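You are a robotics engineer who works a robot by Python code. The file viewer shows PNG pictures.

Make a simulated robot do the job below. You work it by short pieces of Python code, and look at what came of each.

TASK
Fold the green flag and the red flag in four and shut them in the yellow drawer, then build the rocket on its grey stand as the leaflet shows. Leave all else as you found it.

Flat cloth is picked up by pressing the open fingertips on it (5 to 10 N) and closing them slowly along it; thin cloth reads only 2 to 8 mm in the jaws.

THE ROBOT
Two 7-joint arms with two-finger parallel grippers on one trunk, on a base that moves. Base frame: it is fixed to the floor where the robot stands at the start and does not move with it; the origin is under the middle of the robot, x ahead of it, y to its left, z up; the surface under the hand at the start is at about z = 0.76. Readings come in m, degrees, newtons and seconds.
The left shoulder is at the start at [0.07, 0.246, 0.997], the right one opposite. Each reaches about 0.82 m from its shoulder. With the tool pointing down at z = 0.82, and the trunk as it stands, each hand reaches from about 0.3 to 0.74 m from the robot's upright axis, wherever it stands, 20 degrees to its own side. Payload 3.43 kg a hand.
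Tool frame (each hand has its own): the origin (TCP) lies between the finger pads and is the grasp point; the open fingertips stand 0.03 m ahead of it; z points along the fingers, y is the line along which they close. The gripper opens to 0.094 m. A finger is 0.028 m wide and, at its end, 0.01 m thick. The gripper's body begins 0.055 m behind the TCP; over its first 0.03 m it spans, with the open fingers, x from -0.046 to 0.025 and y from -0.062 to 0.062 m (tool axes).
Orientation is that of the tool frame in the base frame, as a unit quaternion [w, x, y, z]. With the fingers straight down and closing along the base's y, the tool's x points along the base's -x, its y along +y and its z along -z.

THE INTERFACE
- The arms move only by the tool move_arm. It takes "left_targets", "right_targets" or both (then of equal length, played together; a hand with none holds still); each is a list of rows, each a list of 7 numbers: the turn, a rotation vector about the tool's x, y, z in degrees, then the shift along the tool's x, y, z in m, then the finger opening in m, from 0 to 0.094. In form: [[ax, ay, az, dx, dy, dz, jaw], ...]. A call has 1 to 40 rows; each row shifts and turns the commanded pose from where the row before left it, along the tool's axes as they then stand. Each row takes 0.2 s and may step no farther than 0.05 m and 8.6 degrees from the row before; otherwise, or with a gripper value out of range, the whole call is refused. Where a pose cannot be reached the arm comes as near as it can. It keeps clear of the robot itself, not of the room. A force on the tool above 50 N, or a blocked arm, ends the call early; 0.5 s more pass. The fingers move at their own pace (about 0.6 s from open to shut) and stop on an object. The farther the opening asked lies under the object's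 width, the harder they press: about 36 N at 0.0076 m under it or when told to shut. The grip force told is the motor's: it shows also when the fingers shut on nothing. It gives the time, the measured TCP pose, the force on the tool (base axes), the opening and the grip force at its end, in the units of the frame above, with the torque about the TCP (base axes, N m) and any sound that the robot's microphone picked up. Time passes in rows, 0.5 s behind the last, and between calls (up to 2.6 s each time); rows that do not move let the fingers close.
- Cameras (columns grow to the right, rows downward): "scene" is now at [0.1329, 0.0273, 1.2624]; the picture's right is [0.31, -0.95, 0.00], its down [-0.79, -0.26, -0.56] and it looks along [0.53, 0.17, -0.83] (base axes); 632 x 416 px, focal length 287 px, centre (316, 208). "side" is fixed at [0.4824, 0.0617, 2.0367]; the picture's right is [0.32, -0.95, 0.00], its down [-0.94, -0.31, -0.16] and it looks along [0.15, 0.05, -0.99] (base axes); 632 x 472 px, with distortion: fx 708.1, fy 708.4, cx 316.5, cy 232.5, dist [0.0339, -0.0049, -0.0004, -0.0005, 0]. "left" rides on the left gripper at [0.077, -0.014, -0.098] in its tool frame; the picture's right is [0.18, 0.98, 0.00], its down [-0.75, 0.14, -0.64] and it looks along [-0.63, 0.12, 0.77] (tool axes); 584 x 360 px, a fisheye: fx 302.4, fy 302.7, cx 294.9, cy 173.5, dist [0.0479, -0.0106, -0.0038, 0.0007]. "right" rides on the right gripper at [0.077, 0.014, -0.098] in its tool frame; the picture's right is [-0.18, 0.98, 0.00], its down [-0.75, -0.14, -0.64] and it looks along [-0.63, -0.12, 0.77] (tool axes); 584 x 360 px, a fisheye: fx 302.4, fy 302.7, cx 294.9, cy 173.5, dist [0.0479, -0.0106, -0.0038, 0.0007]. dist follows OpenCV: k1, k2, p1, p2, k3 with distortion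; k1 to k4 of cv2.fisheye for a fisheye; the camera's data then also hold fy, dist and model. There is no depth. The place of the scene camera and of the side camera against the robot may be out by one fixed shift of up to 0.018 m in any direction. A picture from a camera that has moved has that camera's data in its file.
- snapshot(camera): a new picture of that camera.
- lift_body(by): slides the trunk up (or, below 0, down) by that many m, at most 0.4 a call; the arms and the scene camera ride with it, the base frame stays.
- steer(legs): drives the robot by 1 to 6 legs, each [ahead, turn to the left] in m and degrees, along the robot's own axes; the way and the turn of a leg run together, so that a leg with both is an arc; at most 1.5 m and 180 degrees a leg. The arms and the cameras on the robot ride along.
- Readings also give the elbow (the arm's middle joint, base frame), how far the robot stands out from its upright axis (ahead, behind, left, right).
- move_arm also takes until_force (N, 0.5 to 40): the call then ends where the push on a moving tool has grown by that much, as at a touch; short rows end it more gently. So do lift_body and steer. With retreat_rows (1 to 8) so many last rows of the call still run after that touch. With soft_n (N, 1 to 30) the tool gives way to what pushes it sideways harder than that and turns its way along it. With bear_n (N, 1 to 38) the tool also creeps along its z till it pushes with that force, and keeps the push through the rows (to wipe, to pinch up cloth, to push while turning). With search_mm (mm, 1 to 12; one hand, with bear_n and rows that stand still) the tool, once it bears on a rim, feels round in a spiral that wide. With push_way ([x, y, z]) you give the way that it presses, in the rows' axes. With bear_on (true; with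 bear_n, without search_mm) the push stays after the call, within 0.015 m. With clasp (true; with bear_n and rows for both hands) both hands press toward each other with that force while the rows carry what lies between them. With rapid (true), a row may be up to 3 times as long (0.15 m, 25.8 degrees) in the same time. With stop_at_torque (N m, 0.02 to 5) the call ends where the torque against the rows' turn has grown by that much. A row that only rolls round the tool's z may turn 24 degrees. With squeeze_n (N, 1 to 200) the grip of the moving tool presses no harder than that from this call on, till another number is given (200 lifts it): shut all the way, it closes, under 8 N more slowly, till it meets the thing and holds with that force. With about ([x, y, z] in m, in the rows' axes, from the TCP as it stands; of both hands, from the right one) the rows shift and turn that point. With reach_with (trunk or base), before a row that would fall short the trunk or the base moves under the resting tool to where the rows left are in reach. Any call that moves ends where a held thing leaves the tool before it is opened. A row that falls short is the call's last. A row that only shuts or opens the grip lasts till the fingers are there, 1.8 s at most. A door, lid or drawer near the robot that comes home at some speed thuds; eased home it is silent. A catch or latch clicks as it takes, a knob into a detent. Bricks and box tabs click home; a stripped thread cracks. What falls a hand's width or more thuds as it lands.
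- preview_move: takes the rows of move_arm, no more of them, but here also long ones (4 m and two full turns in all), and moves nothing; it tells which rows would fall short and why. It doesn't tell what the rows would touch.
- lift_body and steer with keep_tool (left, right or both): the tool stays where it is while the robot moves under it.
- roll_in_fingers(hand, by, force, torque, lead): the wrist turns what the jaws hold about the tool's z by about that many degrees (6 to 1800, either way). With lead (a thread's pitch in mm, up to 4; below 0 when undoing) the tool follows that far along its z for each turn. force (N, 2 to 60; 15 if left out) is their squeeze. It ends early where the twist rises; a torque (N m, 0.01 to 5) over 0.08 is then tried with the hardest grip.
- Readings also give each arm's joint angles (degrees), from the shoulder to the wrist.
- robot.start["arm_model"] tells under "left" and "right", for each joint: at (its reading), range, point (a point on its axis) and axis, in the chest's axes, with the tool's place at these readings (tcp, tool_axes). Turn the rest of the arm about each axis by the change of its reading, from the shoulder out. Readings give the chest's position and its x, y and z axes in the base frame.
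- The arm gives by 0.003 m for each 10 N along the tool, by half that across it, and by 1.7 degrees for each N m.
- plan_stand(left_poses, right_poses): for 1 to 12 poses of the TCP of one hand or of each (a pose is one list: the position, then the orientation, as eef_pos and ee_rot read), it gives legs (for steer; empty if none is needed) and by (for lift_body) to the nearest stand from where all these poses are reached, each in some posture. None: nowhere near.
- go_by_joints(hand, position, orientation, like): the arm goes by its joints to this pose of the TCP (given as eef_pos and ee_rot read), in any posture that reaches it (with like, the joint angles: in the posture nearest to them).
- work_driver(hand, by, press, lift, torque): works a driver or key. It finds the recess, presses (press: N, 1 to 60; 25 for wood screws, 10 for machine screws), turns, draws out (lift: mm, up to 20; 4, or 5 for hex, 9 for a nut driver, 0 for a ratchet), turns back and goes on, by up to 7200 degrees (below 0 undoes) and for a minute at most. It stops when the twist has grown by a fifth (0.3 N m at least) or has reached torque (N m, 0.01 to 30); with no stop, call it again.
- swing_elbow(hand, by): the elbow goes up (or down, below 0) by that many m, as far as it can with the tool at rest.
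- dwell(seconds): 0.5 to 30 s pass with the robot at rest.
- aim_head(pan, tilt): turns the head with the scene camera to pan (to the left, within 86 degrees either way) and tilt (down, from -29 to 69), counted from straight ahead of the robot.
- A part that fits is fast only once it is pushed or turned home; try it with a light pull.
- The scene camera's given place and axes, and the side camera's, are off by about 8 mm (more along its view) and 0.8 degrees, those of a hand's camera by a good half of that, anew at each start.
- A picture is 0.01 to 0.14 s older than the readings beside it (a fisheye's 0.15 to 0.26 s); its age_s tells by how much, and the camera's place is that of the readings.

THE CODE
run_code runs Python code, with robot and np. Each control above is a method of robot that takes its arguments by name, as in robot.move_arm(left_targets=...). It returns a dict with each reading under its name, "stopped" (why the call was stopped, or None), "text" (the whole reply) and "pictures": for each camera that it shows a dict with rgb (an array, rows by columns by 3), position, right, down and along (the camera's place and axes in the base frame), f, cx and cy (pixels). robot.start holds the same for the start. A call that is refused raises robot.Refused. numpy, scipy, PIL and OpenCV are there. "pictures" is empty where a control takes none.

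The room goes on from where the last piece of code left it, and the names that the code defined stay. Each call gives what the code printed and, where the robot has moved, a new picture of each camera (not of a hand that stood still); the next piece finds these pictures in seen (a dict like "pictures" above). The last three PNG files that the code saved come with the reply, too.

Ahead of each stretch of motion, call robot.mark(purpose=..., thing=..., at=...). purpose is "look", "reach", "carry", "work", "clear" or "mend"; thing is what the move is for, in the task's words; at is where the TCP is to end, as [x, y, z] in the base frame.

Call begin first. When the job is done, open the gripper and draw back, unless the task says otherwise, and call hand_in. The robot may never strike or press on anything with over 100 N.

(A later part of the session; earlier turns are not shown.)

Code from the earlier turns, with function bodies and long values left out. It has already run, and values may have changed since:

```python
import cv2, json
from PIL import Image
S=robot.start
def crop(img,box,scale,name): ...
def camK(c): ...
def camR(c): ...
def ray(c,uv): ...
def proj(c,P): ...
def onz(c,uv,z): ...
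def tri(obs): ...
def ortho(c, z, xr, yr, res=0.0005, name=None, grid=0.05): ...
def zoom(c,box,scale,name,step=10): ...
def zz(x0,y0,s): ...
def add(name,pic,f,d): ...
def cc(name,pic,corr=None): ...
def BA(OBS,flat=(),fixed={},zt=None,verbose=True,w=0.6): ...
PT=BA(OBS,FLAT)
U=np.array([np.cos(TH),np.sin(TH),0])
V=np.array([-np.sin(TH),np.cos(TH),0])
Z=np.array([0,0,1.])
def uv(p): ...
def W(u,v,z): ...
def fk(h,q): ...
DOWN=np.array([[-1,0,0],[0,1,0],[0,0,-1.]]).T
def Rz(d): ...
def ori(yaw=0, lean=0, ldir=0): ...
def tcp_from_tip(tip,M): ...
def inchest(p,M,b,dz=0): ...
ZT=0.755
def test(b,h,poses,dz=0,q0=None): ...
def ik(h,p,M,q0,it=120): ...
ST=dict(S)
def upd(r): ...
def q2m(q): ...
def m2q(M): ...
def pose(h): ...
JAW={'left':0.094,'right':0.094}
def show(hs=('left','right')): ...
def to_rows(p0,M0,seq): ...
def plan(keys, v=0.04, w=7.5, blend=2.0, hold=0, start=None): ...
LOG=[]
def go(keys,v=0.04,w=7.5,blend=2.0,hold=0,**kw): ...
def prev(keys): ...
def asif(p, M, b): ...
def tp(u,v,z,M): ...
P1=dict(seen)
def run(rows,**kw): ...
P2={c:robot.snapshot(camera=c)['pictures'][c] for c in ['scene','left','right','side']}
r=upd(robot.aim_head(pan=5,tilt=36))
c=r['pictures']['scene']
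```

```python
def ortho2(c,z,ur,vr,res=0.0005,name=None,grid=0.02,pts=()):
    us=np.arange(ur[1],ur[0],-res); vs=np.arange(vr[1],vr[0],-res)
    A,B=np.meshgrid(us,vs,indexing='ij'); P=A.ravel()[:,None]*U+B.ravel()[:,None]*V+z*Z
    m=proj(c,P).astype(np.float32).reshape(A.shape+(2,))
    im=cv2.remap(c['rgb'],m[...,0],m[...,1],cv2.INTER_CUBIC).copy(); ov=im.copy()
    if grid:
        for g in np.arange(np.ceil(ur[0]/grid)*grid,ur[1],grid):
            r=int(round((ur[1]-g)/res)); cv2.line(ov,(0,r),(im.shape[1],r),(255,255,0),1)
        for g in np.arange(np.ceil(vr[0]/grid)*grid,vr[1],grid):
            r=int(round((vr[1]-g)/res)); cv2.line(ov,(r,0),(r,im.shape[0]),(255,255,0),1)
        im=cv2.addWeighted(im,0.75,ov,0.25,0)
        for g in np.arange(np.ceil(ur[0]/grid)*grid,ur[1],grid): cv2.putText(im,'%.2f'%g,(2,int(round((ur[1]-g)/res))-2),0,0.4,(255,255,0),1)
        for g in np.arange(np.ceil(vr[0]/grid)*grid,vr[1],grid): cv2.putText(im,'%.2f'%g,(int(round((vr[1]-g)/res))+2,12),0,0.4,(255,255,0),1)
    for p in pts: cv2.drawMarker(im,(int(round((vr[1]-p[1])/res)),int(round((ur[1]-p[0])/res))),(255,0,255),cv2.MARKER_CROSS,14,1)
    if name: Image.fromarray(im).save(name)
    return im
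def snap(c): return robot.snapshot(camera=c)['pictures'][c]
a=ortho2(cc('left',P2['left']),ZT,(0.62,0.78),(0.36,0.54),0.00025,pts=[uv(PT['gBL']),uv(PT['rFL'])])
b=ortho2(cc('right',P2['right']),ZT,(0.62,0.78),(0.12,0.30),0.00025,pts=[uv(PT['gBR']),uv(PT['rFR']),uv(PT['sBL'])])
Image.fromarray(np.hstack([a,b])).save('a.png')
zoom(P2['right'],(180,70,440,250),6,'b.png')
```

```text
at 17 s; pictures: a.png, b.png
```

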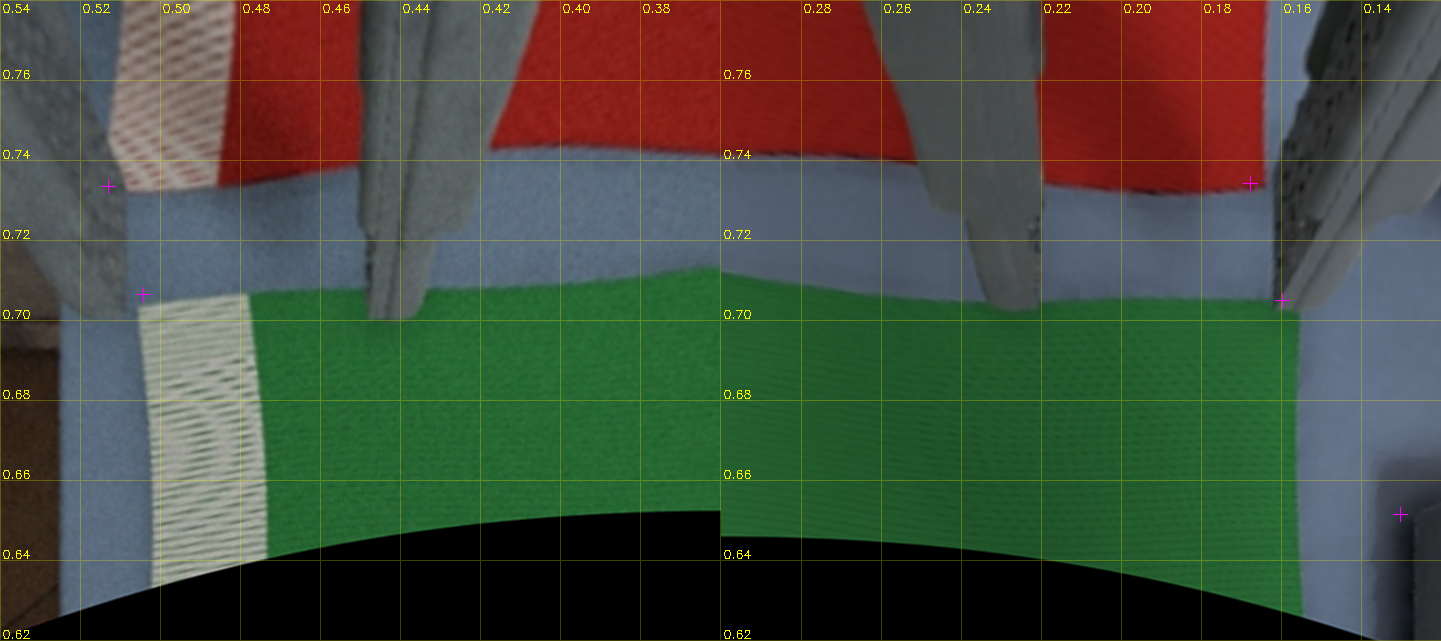

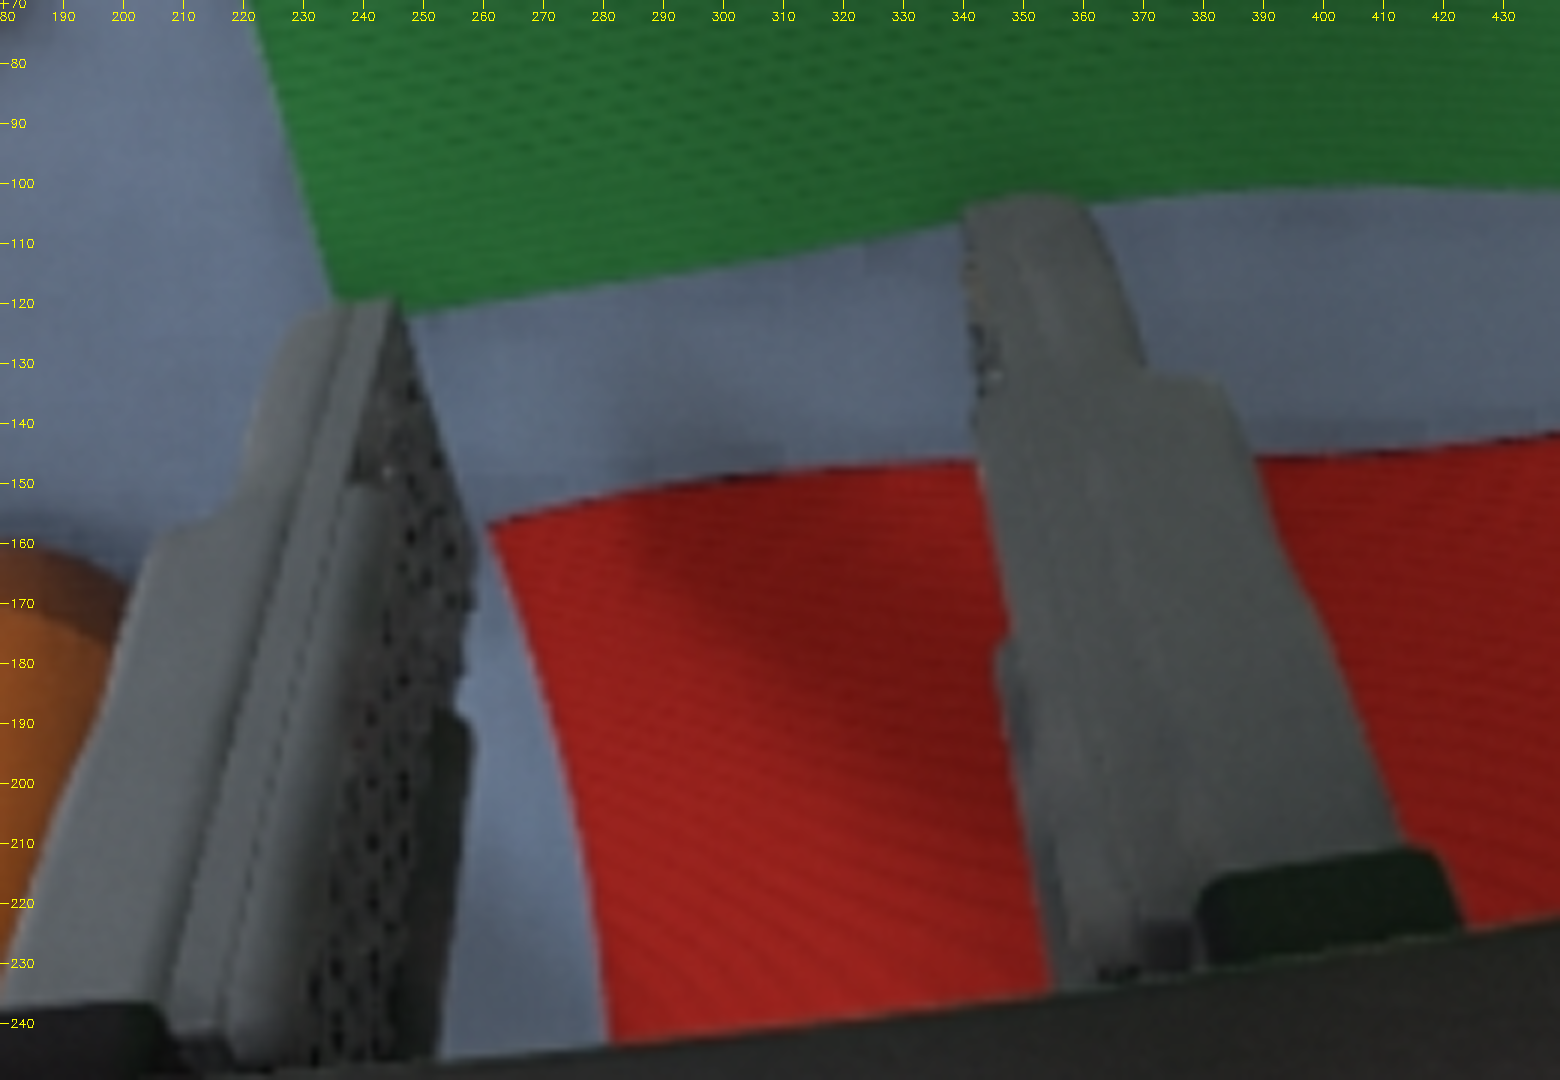

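```python
robot.mark(purpose='reach',thing='green flag',at=list(W(0.702,0.475,0.785)))
upd(robot.aim_head(pan=5,tilt=55))
r=go({h:[(*tp(0.702,v,ZT+.008,ori()),0.038)] for h,v in (('left',0.475),('right',0.187))},v=0.015)
r=run({h:[[0,0,0,0,0,0,0.038]]*7 for h in ('left','right')},bear_n=7)
show()
```

```text
>> left_mean force: [0.79, 0.07, 4.79] | right_mean force: [0.05, -0.23, 5.49]
left uvz [0.7013 0.4749 0.792 ] tip [0.7012 0.4748 0.762 ] z [-0.0021 -0.0019 -1.    ] y [-0.0013  1.     -0.0019] F [ 1.3 -0.1  6.9] T [0.   0.05 0.01] jaw 0.0381 0.1 q [102.8, -7.3, -14.5, 38.3, 39.5, -78.0, 16.0] elb [0.3867 0.4504 1.092 ]
right uvz [0.7019 0.1871 0.7912] tip [0.702  0.1872 0.7612] z [ 0.0021  0.0019 -1.    ] y [0.0007 1.     0.0019] F [ 0.6 -0.6  8. ] T [0.06 0.06 0.02] jaw 0.0363 0.9 q [94.8, -14.5, 15.0, 22.4, 10.9, -86.5, 47.9] elb [0.3971 0.0675 1.051 ]
t 21.5 stopped None base [0.0202, 0.2217, 7.1] chest z 1.0564
at 22 s; pictures: scene, right, left, side
```

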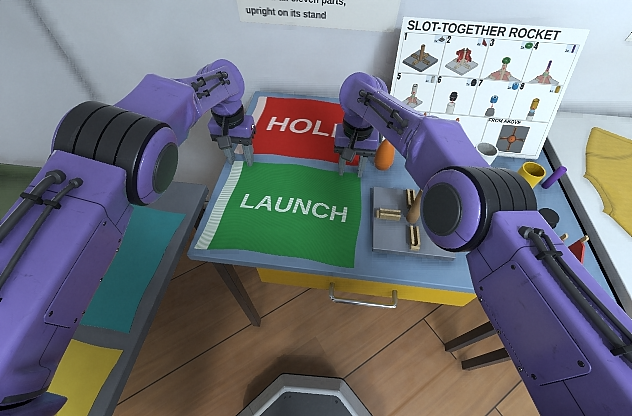

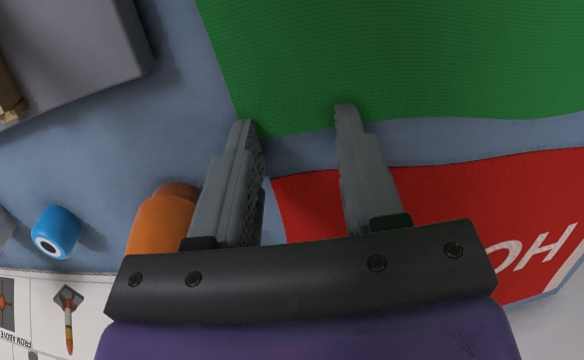

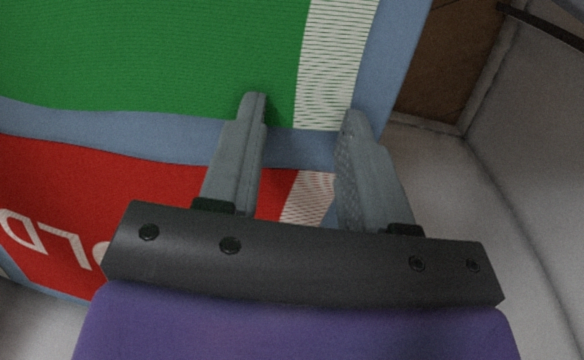

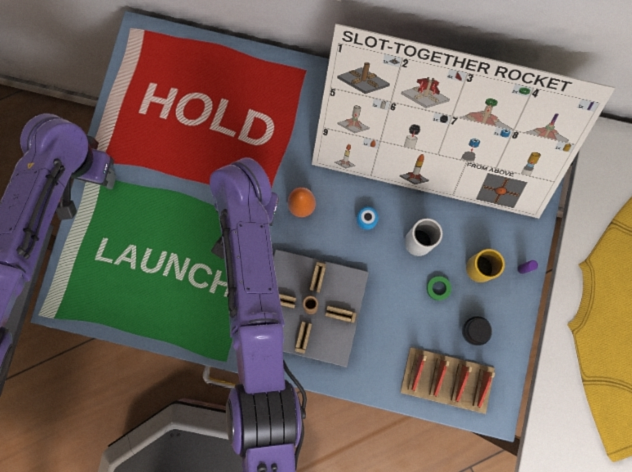

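```python
robot.mark(purpose='work',thing='green flag',at=list(W(0.702,0.46,0.792)))
def pinch_rows(j0,dy,step=0.004):
    js=list(np.arange(j0-step,0.0125,-step))+[0.008,0.0,0.0,0.0]; rows=[]; last=j0
    for j in js:
        jj=max(j,0.005); rows.append([0,0,0,0,dy*(last-jj)/2,0,float(j)]); last=jj
    return rows
r=run({'left':pinch_rows(0.038,-1),'right':pinch_rows(0.038,1)},bear_n=7)
show()
```

```text
>> right hand out of reach, approached as far as the arm can: row 7 (row 7: the arm is stretched; short by 0.002 m and 0.0 degrees)
STOPPED None
left uvz [0.7011 0.4599 0.792 ] tip [0.7011 0.46   0.762 ] z [ 0.0021  0.0039 -1.    ] y [-0.0013  1.      0.0039] F [-0.4 -0.2  6.9] T [-0.01  0.14 -0.01] jaw 0.0087 0.1 q [103.0, -8.8, -14.3, 38.7, 39.2, -77.6, 17.3] elb [0.3861 0.4424 1.093 ]
right uvz [0.701  0.1989 0.7913] tip [0.7011 0.1991 0.7613] z [ 0.0042  0.0038 -1.    ] y [0.0027 1.     0.0039] F [ 0.8 -1.8  6. ] T [0.08 0.03 0.03] jaw 0.0078 0.4 q [89.6, -16.6, 15.3, 12.7, 11.7, -92.1, 50.3] elb [0.3919 0.078  1.026 ]
t 24.3 stopped None base [0.0202, 0.2217, 7.1] chest z 1.0564
at 24 s; pictures: scene, right, left, side
```

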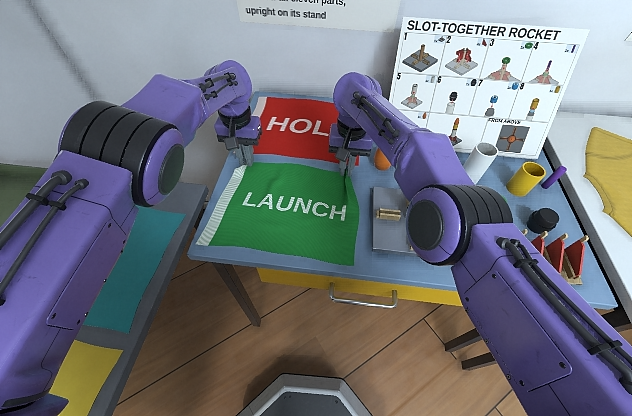

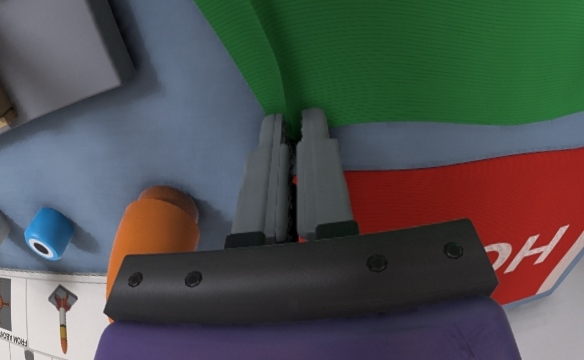

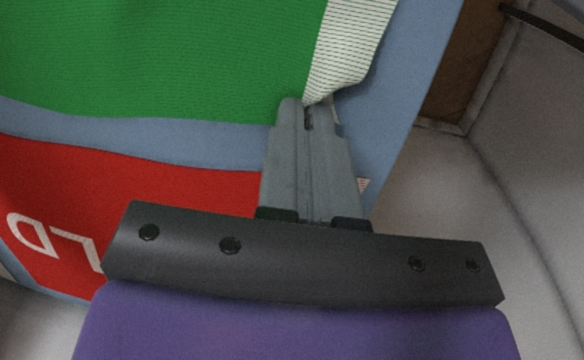

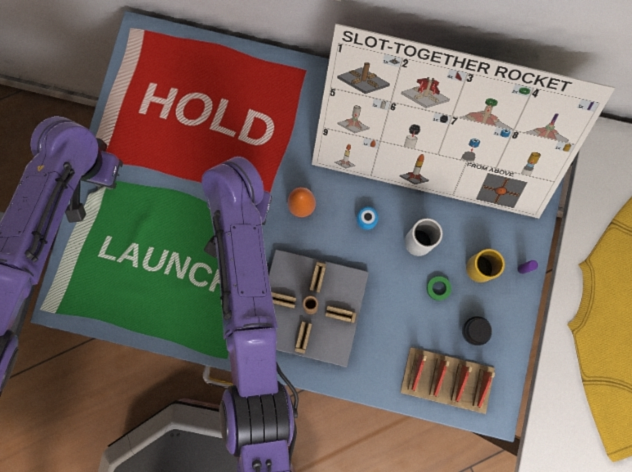

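```python
ZT=0.761
r=run({h:[[0,0,0,0,0,0,0.0]]*2 for h in ('left','right')})
show()
robot.mark(purpose='work',thing='green flag',at=list(W(0.575,0.46,0.9)))
r=go({h:[(*tp(0.685,v,ZT+.025,ori(0,3)),0),(*tp(0.575,v,ZT+.115,ori(0,18)),0)] for h,v in (('left',0.46),('right',0.2))},v=0.018)
show()
```

```text
>> left_mean force: [0.0, -0.41, 5.59] | right_mean force: [-0.01, -1.08, 6.46]
left uvz [0.7011 0.46   0.7921] tip [0.7011 0.46   0.7621] z [ 0.0021  0.0019 -1.    ] y [-0.0013  1.      0.0019] F [-0.1 -0.5  5.5] T [-0.03  0.09 -0.01] jaw 0.0024 4.1 q [103.0, -8.9, -14.3, 38.8, 39.2, -77.5, 17.2] elb [0.3861 0.4424 1.093 ]
right uvz [0.7009 0.199  0.7913] tip [0.701  0.1992 0.7613] z [ 0.0042  0.0038 -1.    ] y [0.0027 1.     0.0039] F [-0.3 -0.9  6.3] T [0.06 0.01 0.01] jaw 0.0024 24.5 q [90.3, -16.5, 15.2, 14.0, 11.7, -91.3, 50.2] elb [0.3918 0.077  1.029 ]
t 29.7 stopped None base [0.0202, 0.2217, 7.1] chest z 1.0564
left uvz [0.5673 0.4601 0.9018] tip [0.5765 0.4602 0.8732] z [ 0.3066  0.0024 -0.9518] y [-0.0006  1.      0.0023] F [0.3 1.  0.1] T [-0.16  0.06 -0.04] jaw 0.0024 4.0 q [153.4, -10.6, -2.0, 109.3, 29.6, -31.9, -7.6] elb [0.2541 0.4212 1.299 ]
right uvz [0.5676 0.2017 0.9006] tip [0.5768 0.2017 0.872 ] z [ 0.3065  0.0004 -0.9519] y [-0.0003  1.      0.0004] F [ 0.1 -0.1  0. ] T [ 0.05  0.03 -0.02] jaw 0.0024 24.0 q [149.1, -12.2, 25.4, 99.4, -11.6, -39.5, 56.9] elb [0.284 0.056 1.284]
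t 32.7 stopped None base [0.0202, 0.2217, 7.1] chest z 1.0573
at 33 s; pictures: scene, right, left, side
```

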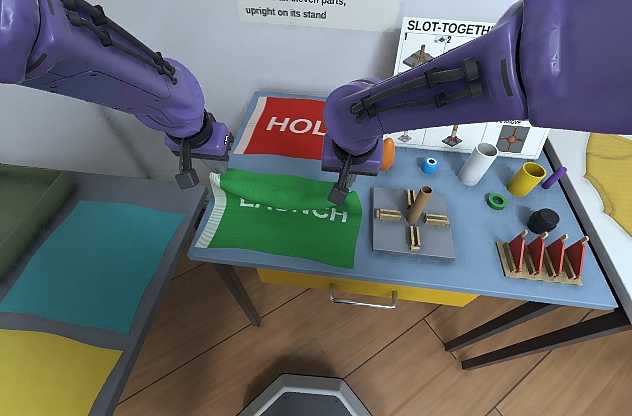

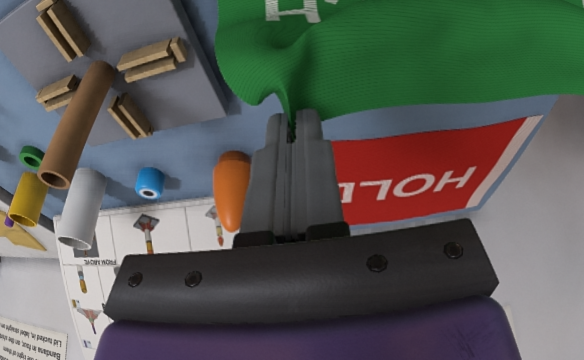

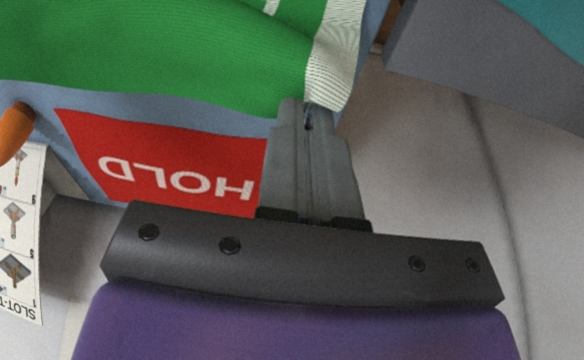

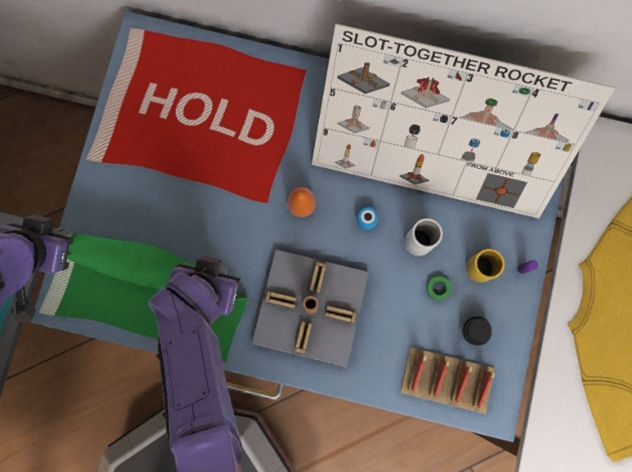

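```python
zoom(seen['scene'],(170,120,400,290),6,'a.png',20)
zoom(seen['side'],(0,190,300,390),5,'b.png',20)
for L in (40,45):
  print(prev({h:[tp(0.52,v,ZT+.11,ori(0,28)),tp(0.475,v,ZT+.07,ori(0,L-4)),tp(0.45,v,ZT+.02,ori(0,L))] for h,v in (('left',0.46),('right',0.2))}))
```

```text
left hand would fall short: row 3 (row 3: joint 4 at its end (1 is at the shoulder); short by 0.058 m and 4.0 degrees; the last pose is in reach with the trunk moved by 0.05 m; with reach_with the robot looks for a place from which the rows are in reach)
left hand would fall short: row 2, 3 (row 2: joint 4 at its end (1 is at the shoulder); short by 0.013 m and 3.0 degrees; the last pose is in reach with the trunk moved by 0.05 m; with reach_with the robot looks for a place from which the rows are in reach)
at 33 s; pictures: scene, side, a.png, b.png
```

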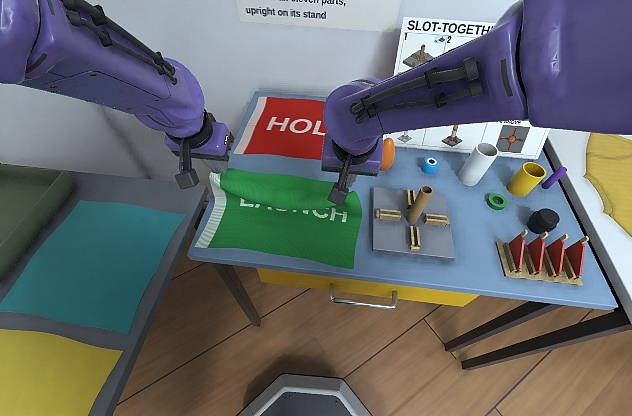

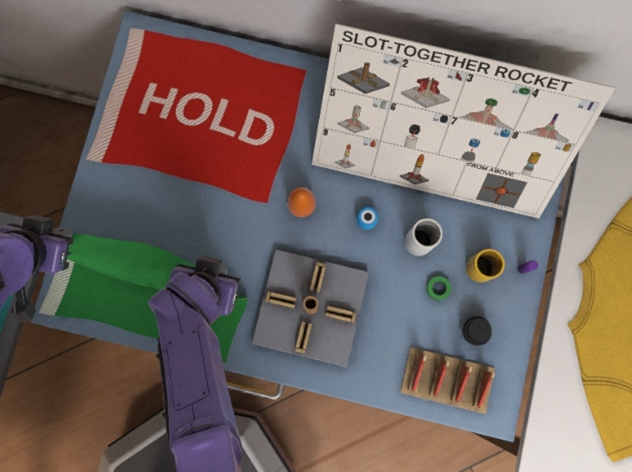

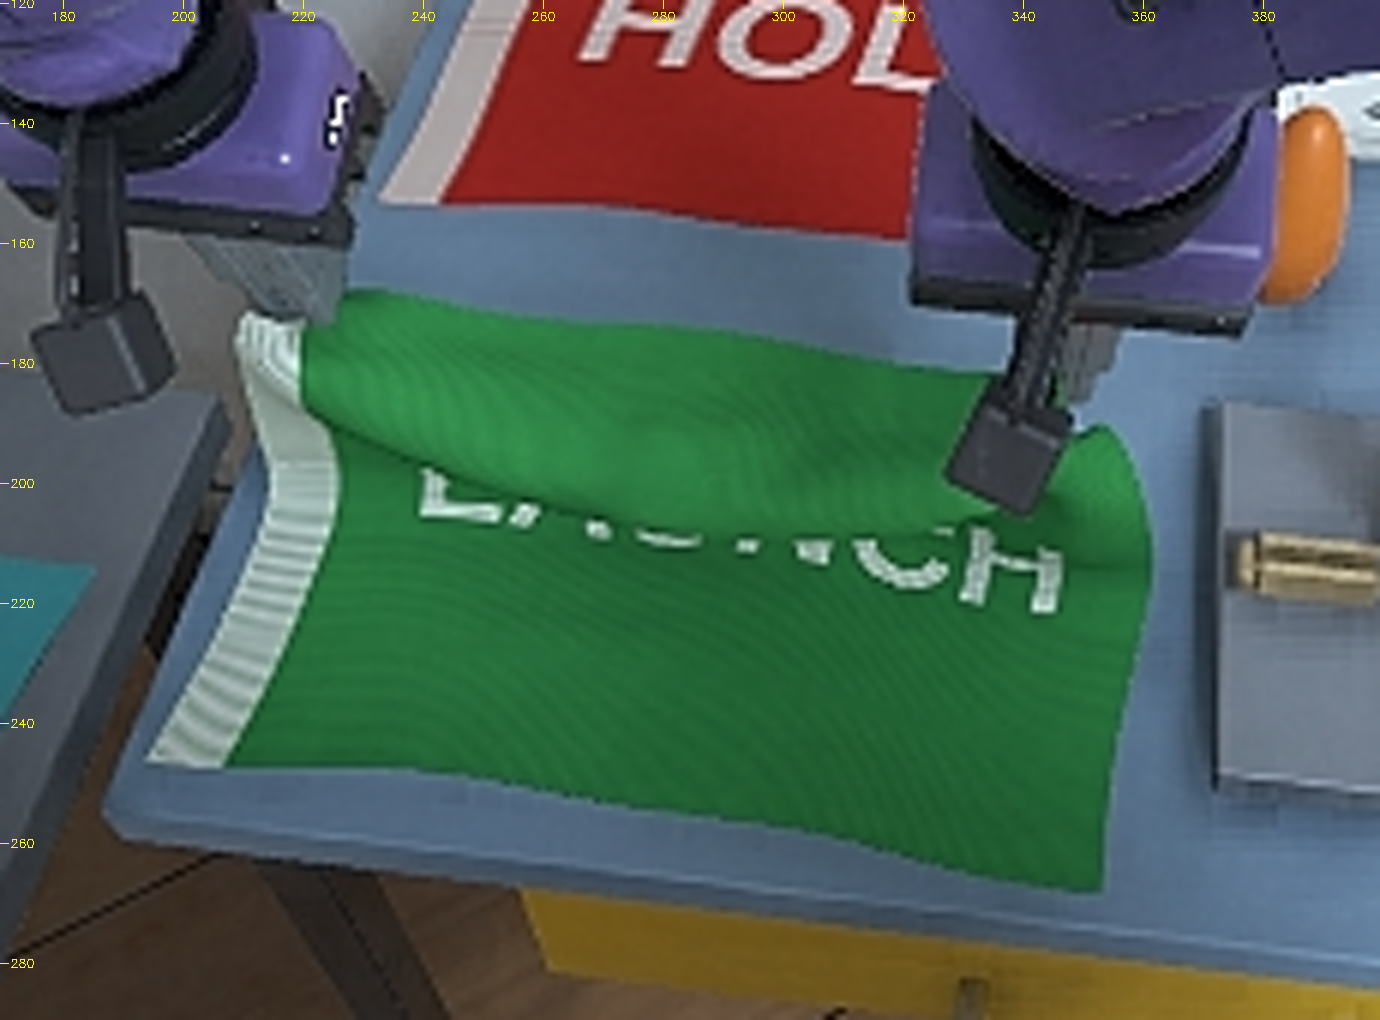

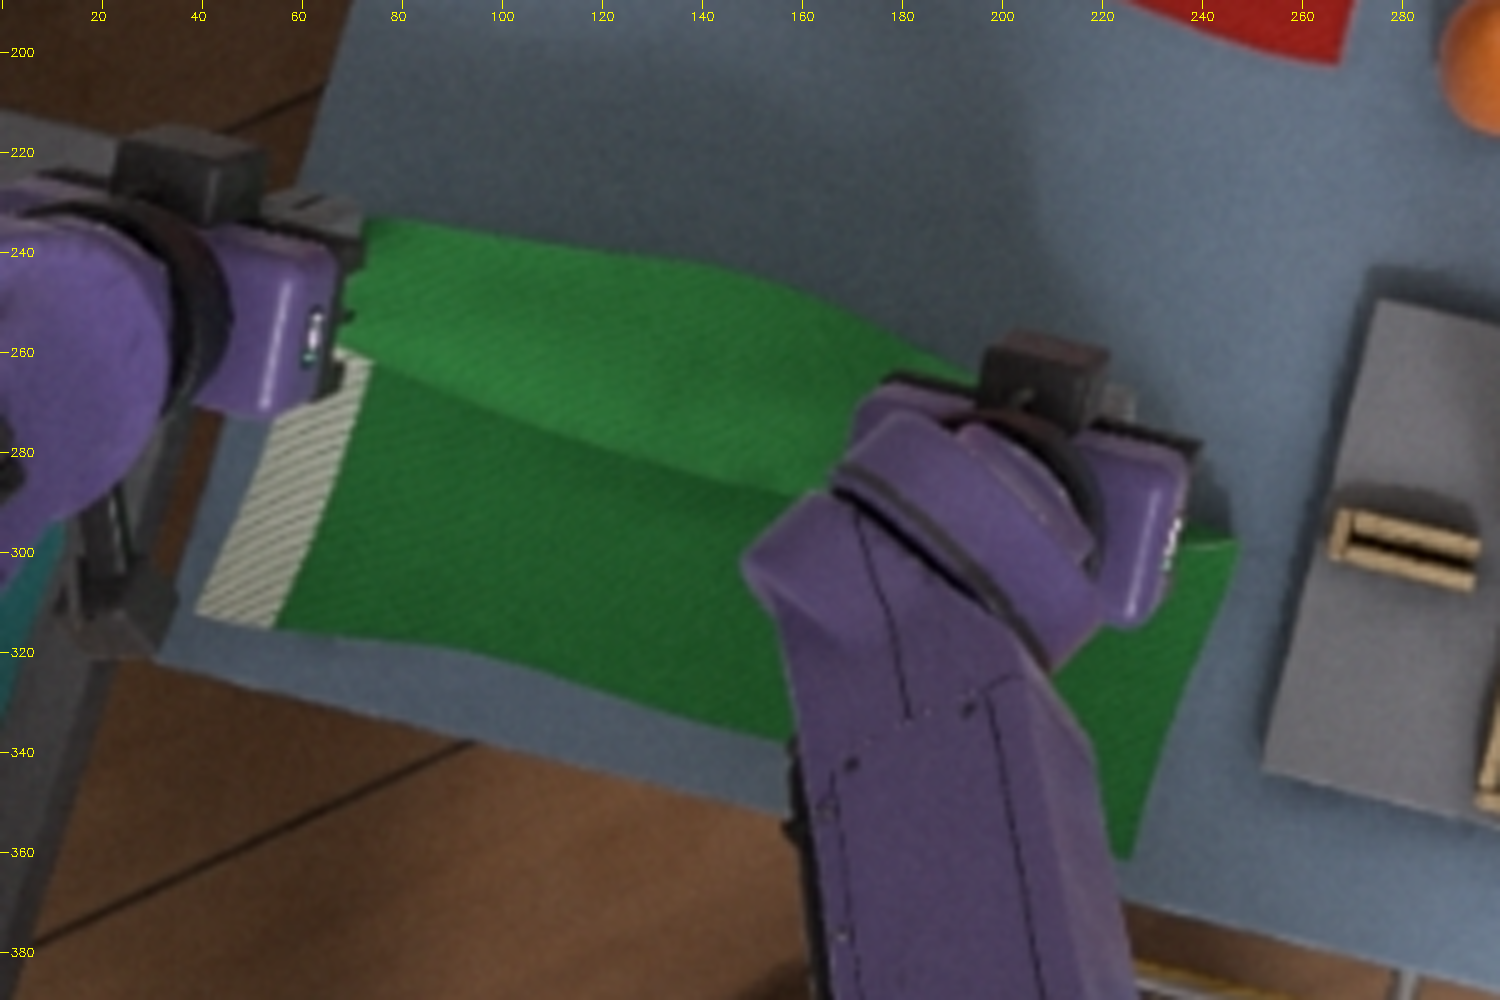

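```python
def base():
    c=np.array(ST['chest position']); ax=np.array(ST['chest axes'])[0]; return np.array([*uv(c)[:2],np.degrees(np.arctan2(ax[1],ax[0]))-4.28])
def asif(p,M,b):
    b0=base(); B=Rz(b0[2]-b[2]); return W(b0[0],b0[1],0)+B@(p-W(b[0],b[1],0)),B@M
print(base())
b0=base()
for d in (0.05,0.1,0.13,0.16):
    b=(b0[0]-d,b0[1]-d*np.sin(np.radians(b0[2])),b0[2])
    print(d,prev({h:[asif(*k,b) for k in (tp(0.55,v,ZT+.112,ori(0,18)),tp(0.53,v,ZT+.105,ori(0,40)),tp(0.495,v,ZT+.075,ori(0,62)),tp(0.47,v,ZT+.035,ori(0,80)),tp(0.40,v,ZT+.06,ori(0,75)))] for h,v in (('left',0.46),('right',0.2))}))
```

```text
[0.0399 0.2173 2.6581]
0.05 left hand would fall short: row 5 (row 5: joint 4 at its end (1 is at the shoulder); short by 0.027 m and 2.0 degrees; the last pose is in reach with the trunk moved by 0.05 m; with reach_with the robot looks for a place from which the rows are in reach)
0.1 every row is in reach
0.13 every row is in reach
0.16 every row is in reach
at 33 s; pictures: scene, side
```

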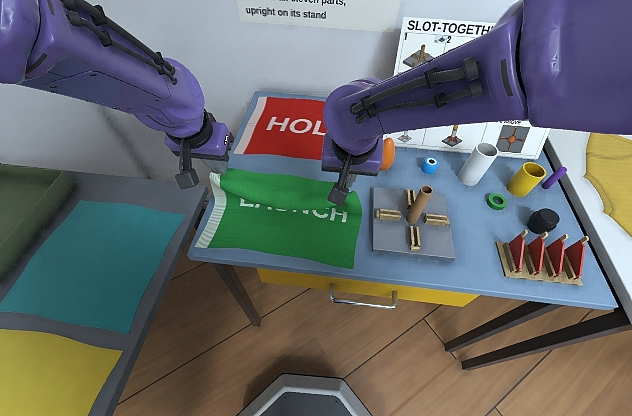

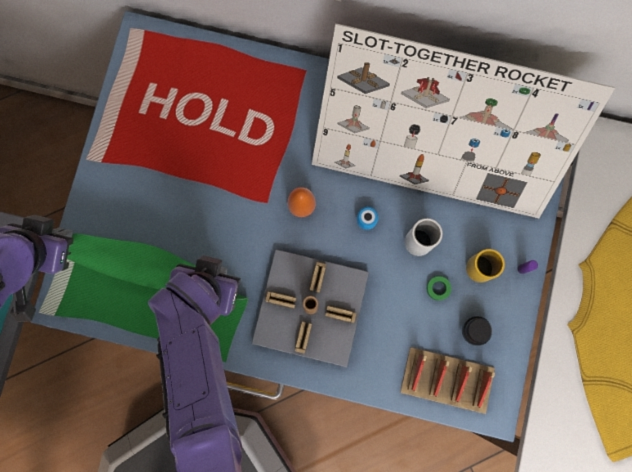

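```python
robot.mark(purpose='work',thing='green flag',at=list(W(0.44,0.46,0.805)))
r=upd(robot.steer(legs=[[-0.085,0]],keep_tool='both')); show()
keys={h:[(*k,0) for k in (tp(0.535,v,ZT+.108,ori(0,42)),tp(0.495,v,ZT+.078,ori(0,65)),tp(0.472,v,ZT+.04,ori(0,82)))] for h,v in (('left',0.46),('right',0.2))}
rows=plan(keys,v=0.015,w=5)
t=robot.preview_move(left_targets=rows['left'],right_targets=rows['right'])['text']; print(t)
if 'every row' in t: r=run(rows); show()
```

```text
left uvz [0.5683 0.4593 0.9013] tip [0.5775 0.4593 0.8727] z [ 0.3066  0.0021 -0.9518] y [0.0014 1.     0.0027] F [-0.8  1.1  1.4] T [-0.19 -0.07 -0.03] jaw 0.0024 4.1 q [139.6, -10.4, -5.6, 86.6, 29.5, -42.4, -0.7] elb [0.2242 0.4234 1.256 ]
right uvz [0.5681 0.2004 0.9001] tip [0.5773 0.2004 0.8715] z [ 0.3065  0.0004 -0.9519] y [-0.0003  1.      0.0004] F [ 0.1 -0.3 -0.4] T [ 0.08 -0.02 -0.01] jaw 0.0024 24.8 q [134.9, -11.8, 21.9, 76.9, -9.2, -50.0, 52.9] elb [0.2515 0.0504 1.236 ]
t 35.1 stopped None base [-0.062, 0.2098, 6.9] chest z 1.0573
every row is in reach
left uvz [0.4419 0.4595 0.8058] tip [0.4716 0.4595 0.8016] z [ 0.99   -0.0012 -0.1413] y [ 0.0007  1.     -0.0033] F [3.1 1.3 1. ] T [-0.11  0.23 -0.16] jaw 0.0024 3.5 q [118.1, 0.3, 2.7, 128.4, -38.0, 112.4, -39.3] elb [0.2833 0.4752 1.167 ]
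right uvz [0.4412 0.1995 0.8056] tip [0.4709 0.1996 0.8014] z [ 0.9904  0.0018 -0.1384] y [-0.0019  1.     -0.0003] F [0.2 1.  0.5] T [ 0.1   0.08 -0.16] jaw 0.0024 24.5 q [78.7, 20.2, 59.4, 115.2, -147.4, -126.3, 162.5] elb [ 0.3119 -0.0935  0.987 ]
t 40.4 stopped None base [-0.0619, 0.2098, 6.9] chest z 1.0565
at 40 s; pictures: scene, right, left, side
```

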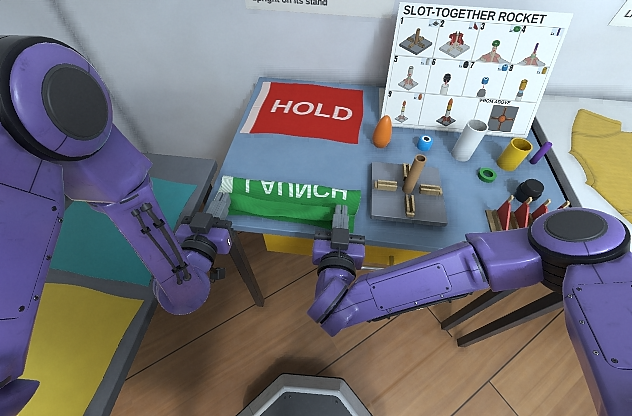

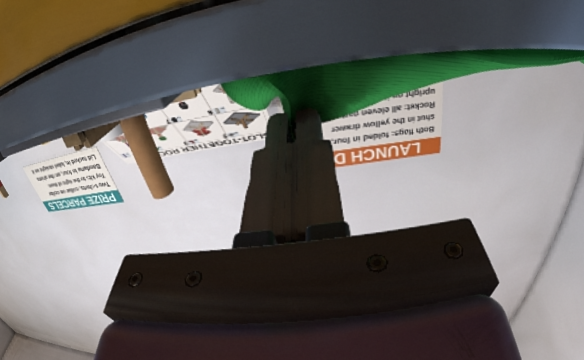

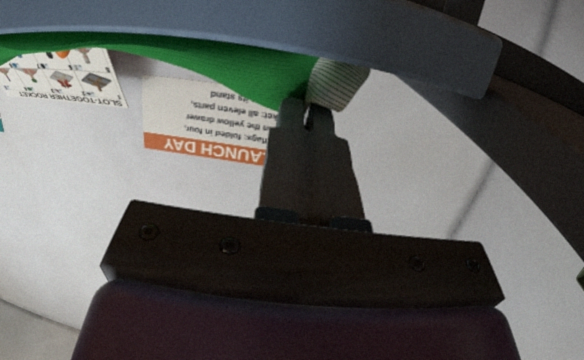

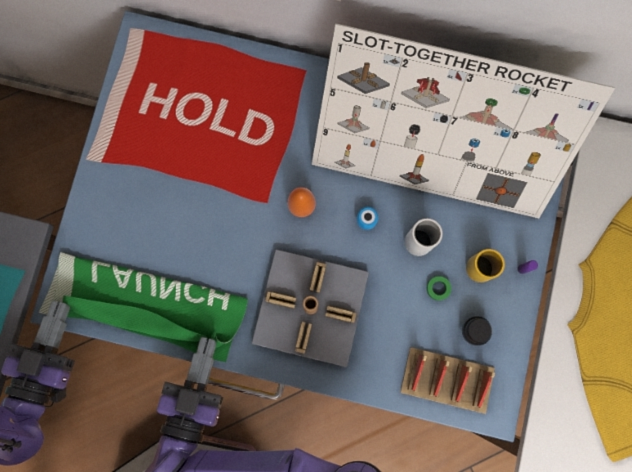

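```python
ortho2(cc('side',seen['side']),0.757,(0.38,0.64),(0.10,0.56),0.0003,'a.png')
zoom(seen['scene'],(190,160,390,260),8,'b.png',20)
```

```text
at 40 s; pictures: a.png, b.png
```

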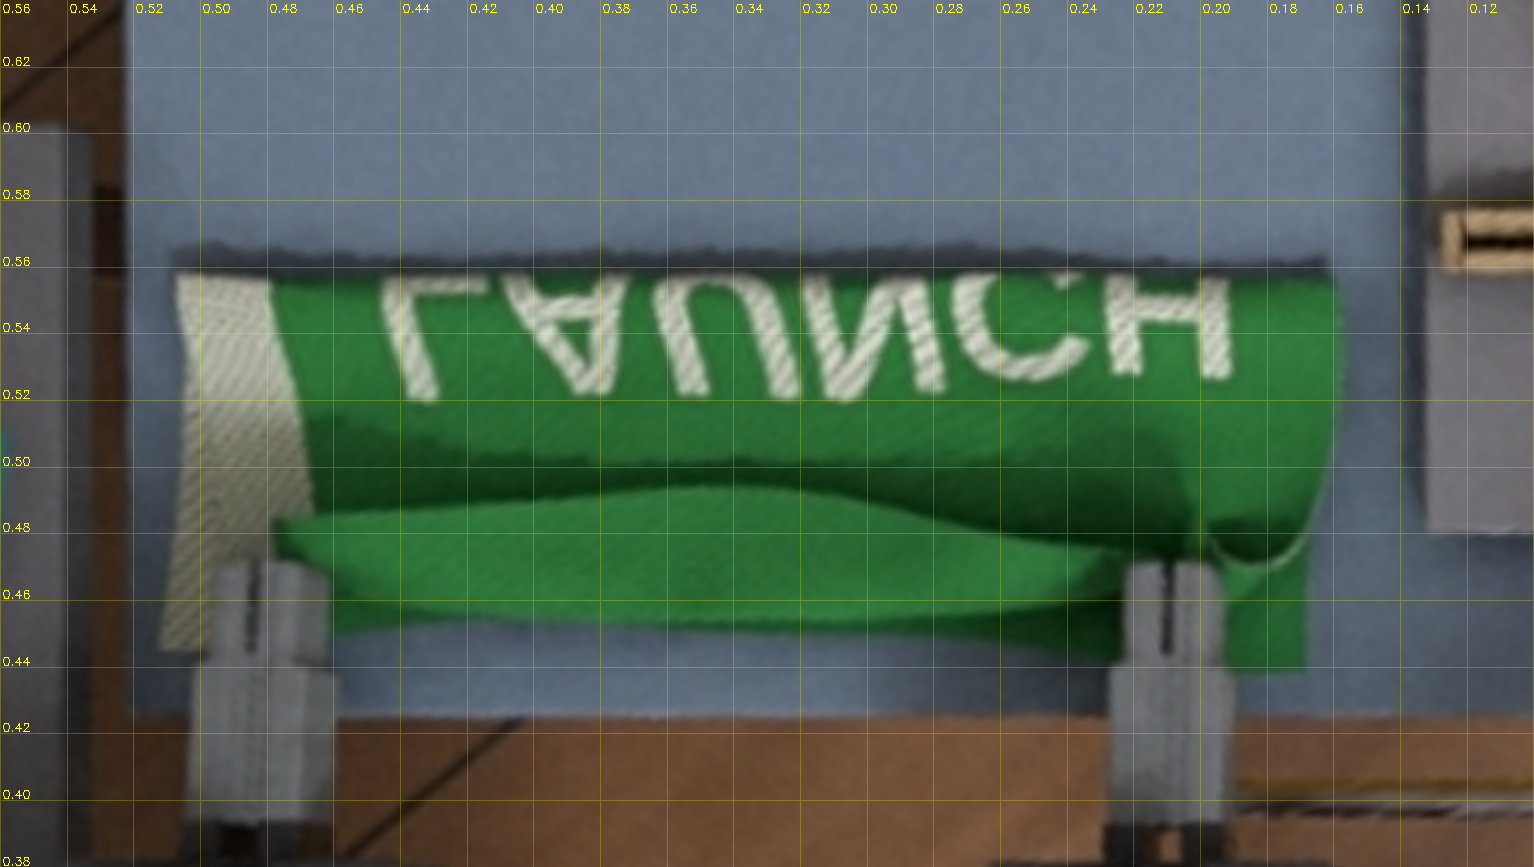

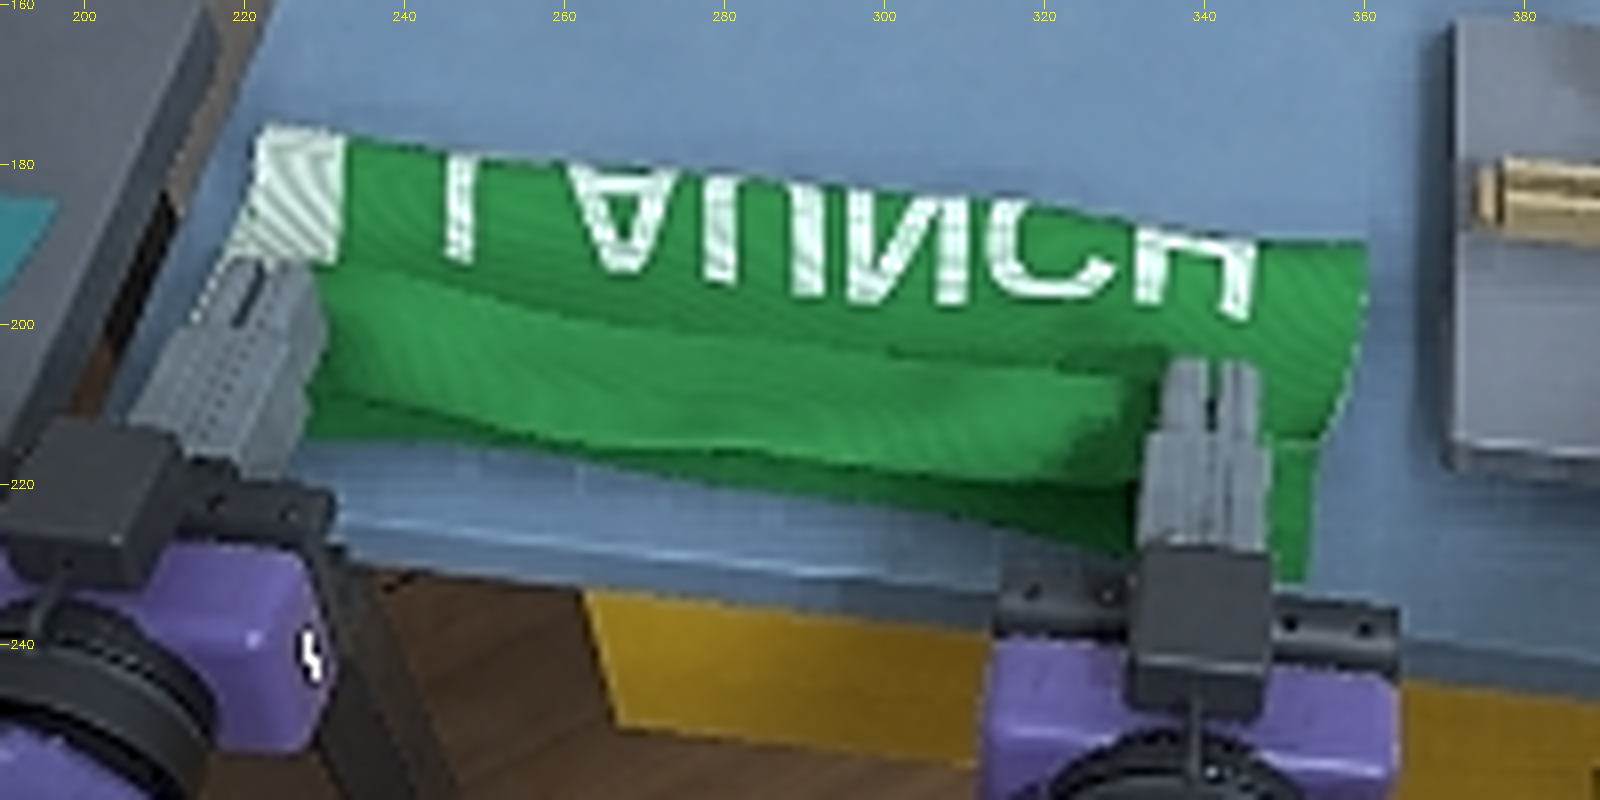

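```python
robot.mark(purpose='mend',thing='green flag',at=list(W(0.45,0.468,0.86)))
keys={h:[(*k,0) for k in (tp(0.478,v,ZT+.098,ori(0,86)),)] for h,v in (('left',0.468),('right',0.192))}
rows=plan(keys,v=0.012,w=5,hold=2)
t=robot.preview_move(left_targets=rows['left'],right_targets=rows['right'])['text']; print(t)
if 'every row' in t: r=run(rows); show()
ortho2(cc('side',snap('side')),0.757,(0.38,0.64),(0.10,0.56),0.0003,'a.png')
zoom(snap('scene'),(190,150,390,260),8,'b.png',20)
```

```text
every row is in reach
  >> left_mean force: [2.79, -2.13, 1.08] | right_mean force: [-0.46, 4.16, 0.12]
left uvz [0.4479 0.4668 0.8606] tip [0.4778 0.4667 0.8585] z [ 0.9976 -0.0038 -0.0691] y [0.0041 1.     0.0053] F [ 2.8 -2.6  0.9] T [-0.14  0.21 -0.25] jaw 0.0024 4.4 q [127.4, 1.5, 1.7, 133.2, -39.2, 111.9, -39.3] elb [0.2616 0.4808 1.209 ]
right uvz [0.4484 0.1933 0.8618] tip [0.4783 0.1933 0.8597] z [ 0.9976  0.0017 -0.0693] y [-0.0017  1.     -0.0002] F [ 0.   4.6 -0.2] T [ 0.16  0.01 -0.07] jaw 0.0024 24.5 q [83.5, 23.5, 62.3, 120.5, -146.1, -128.6, 160.0] elb [ 0.3128 -0.1086  1.012 ]
t 42.4 stopped None base [-0.0619, 0.2098, 6.9] chest z 1.0572
at 42 s; pictures: scene, right, left, side, a.png, b.png
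```

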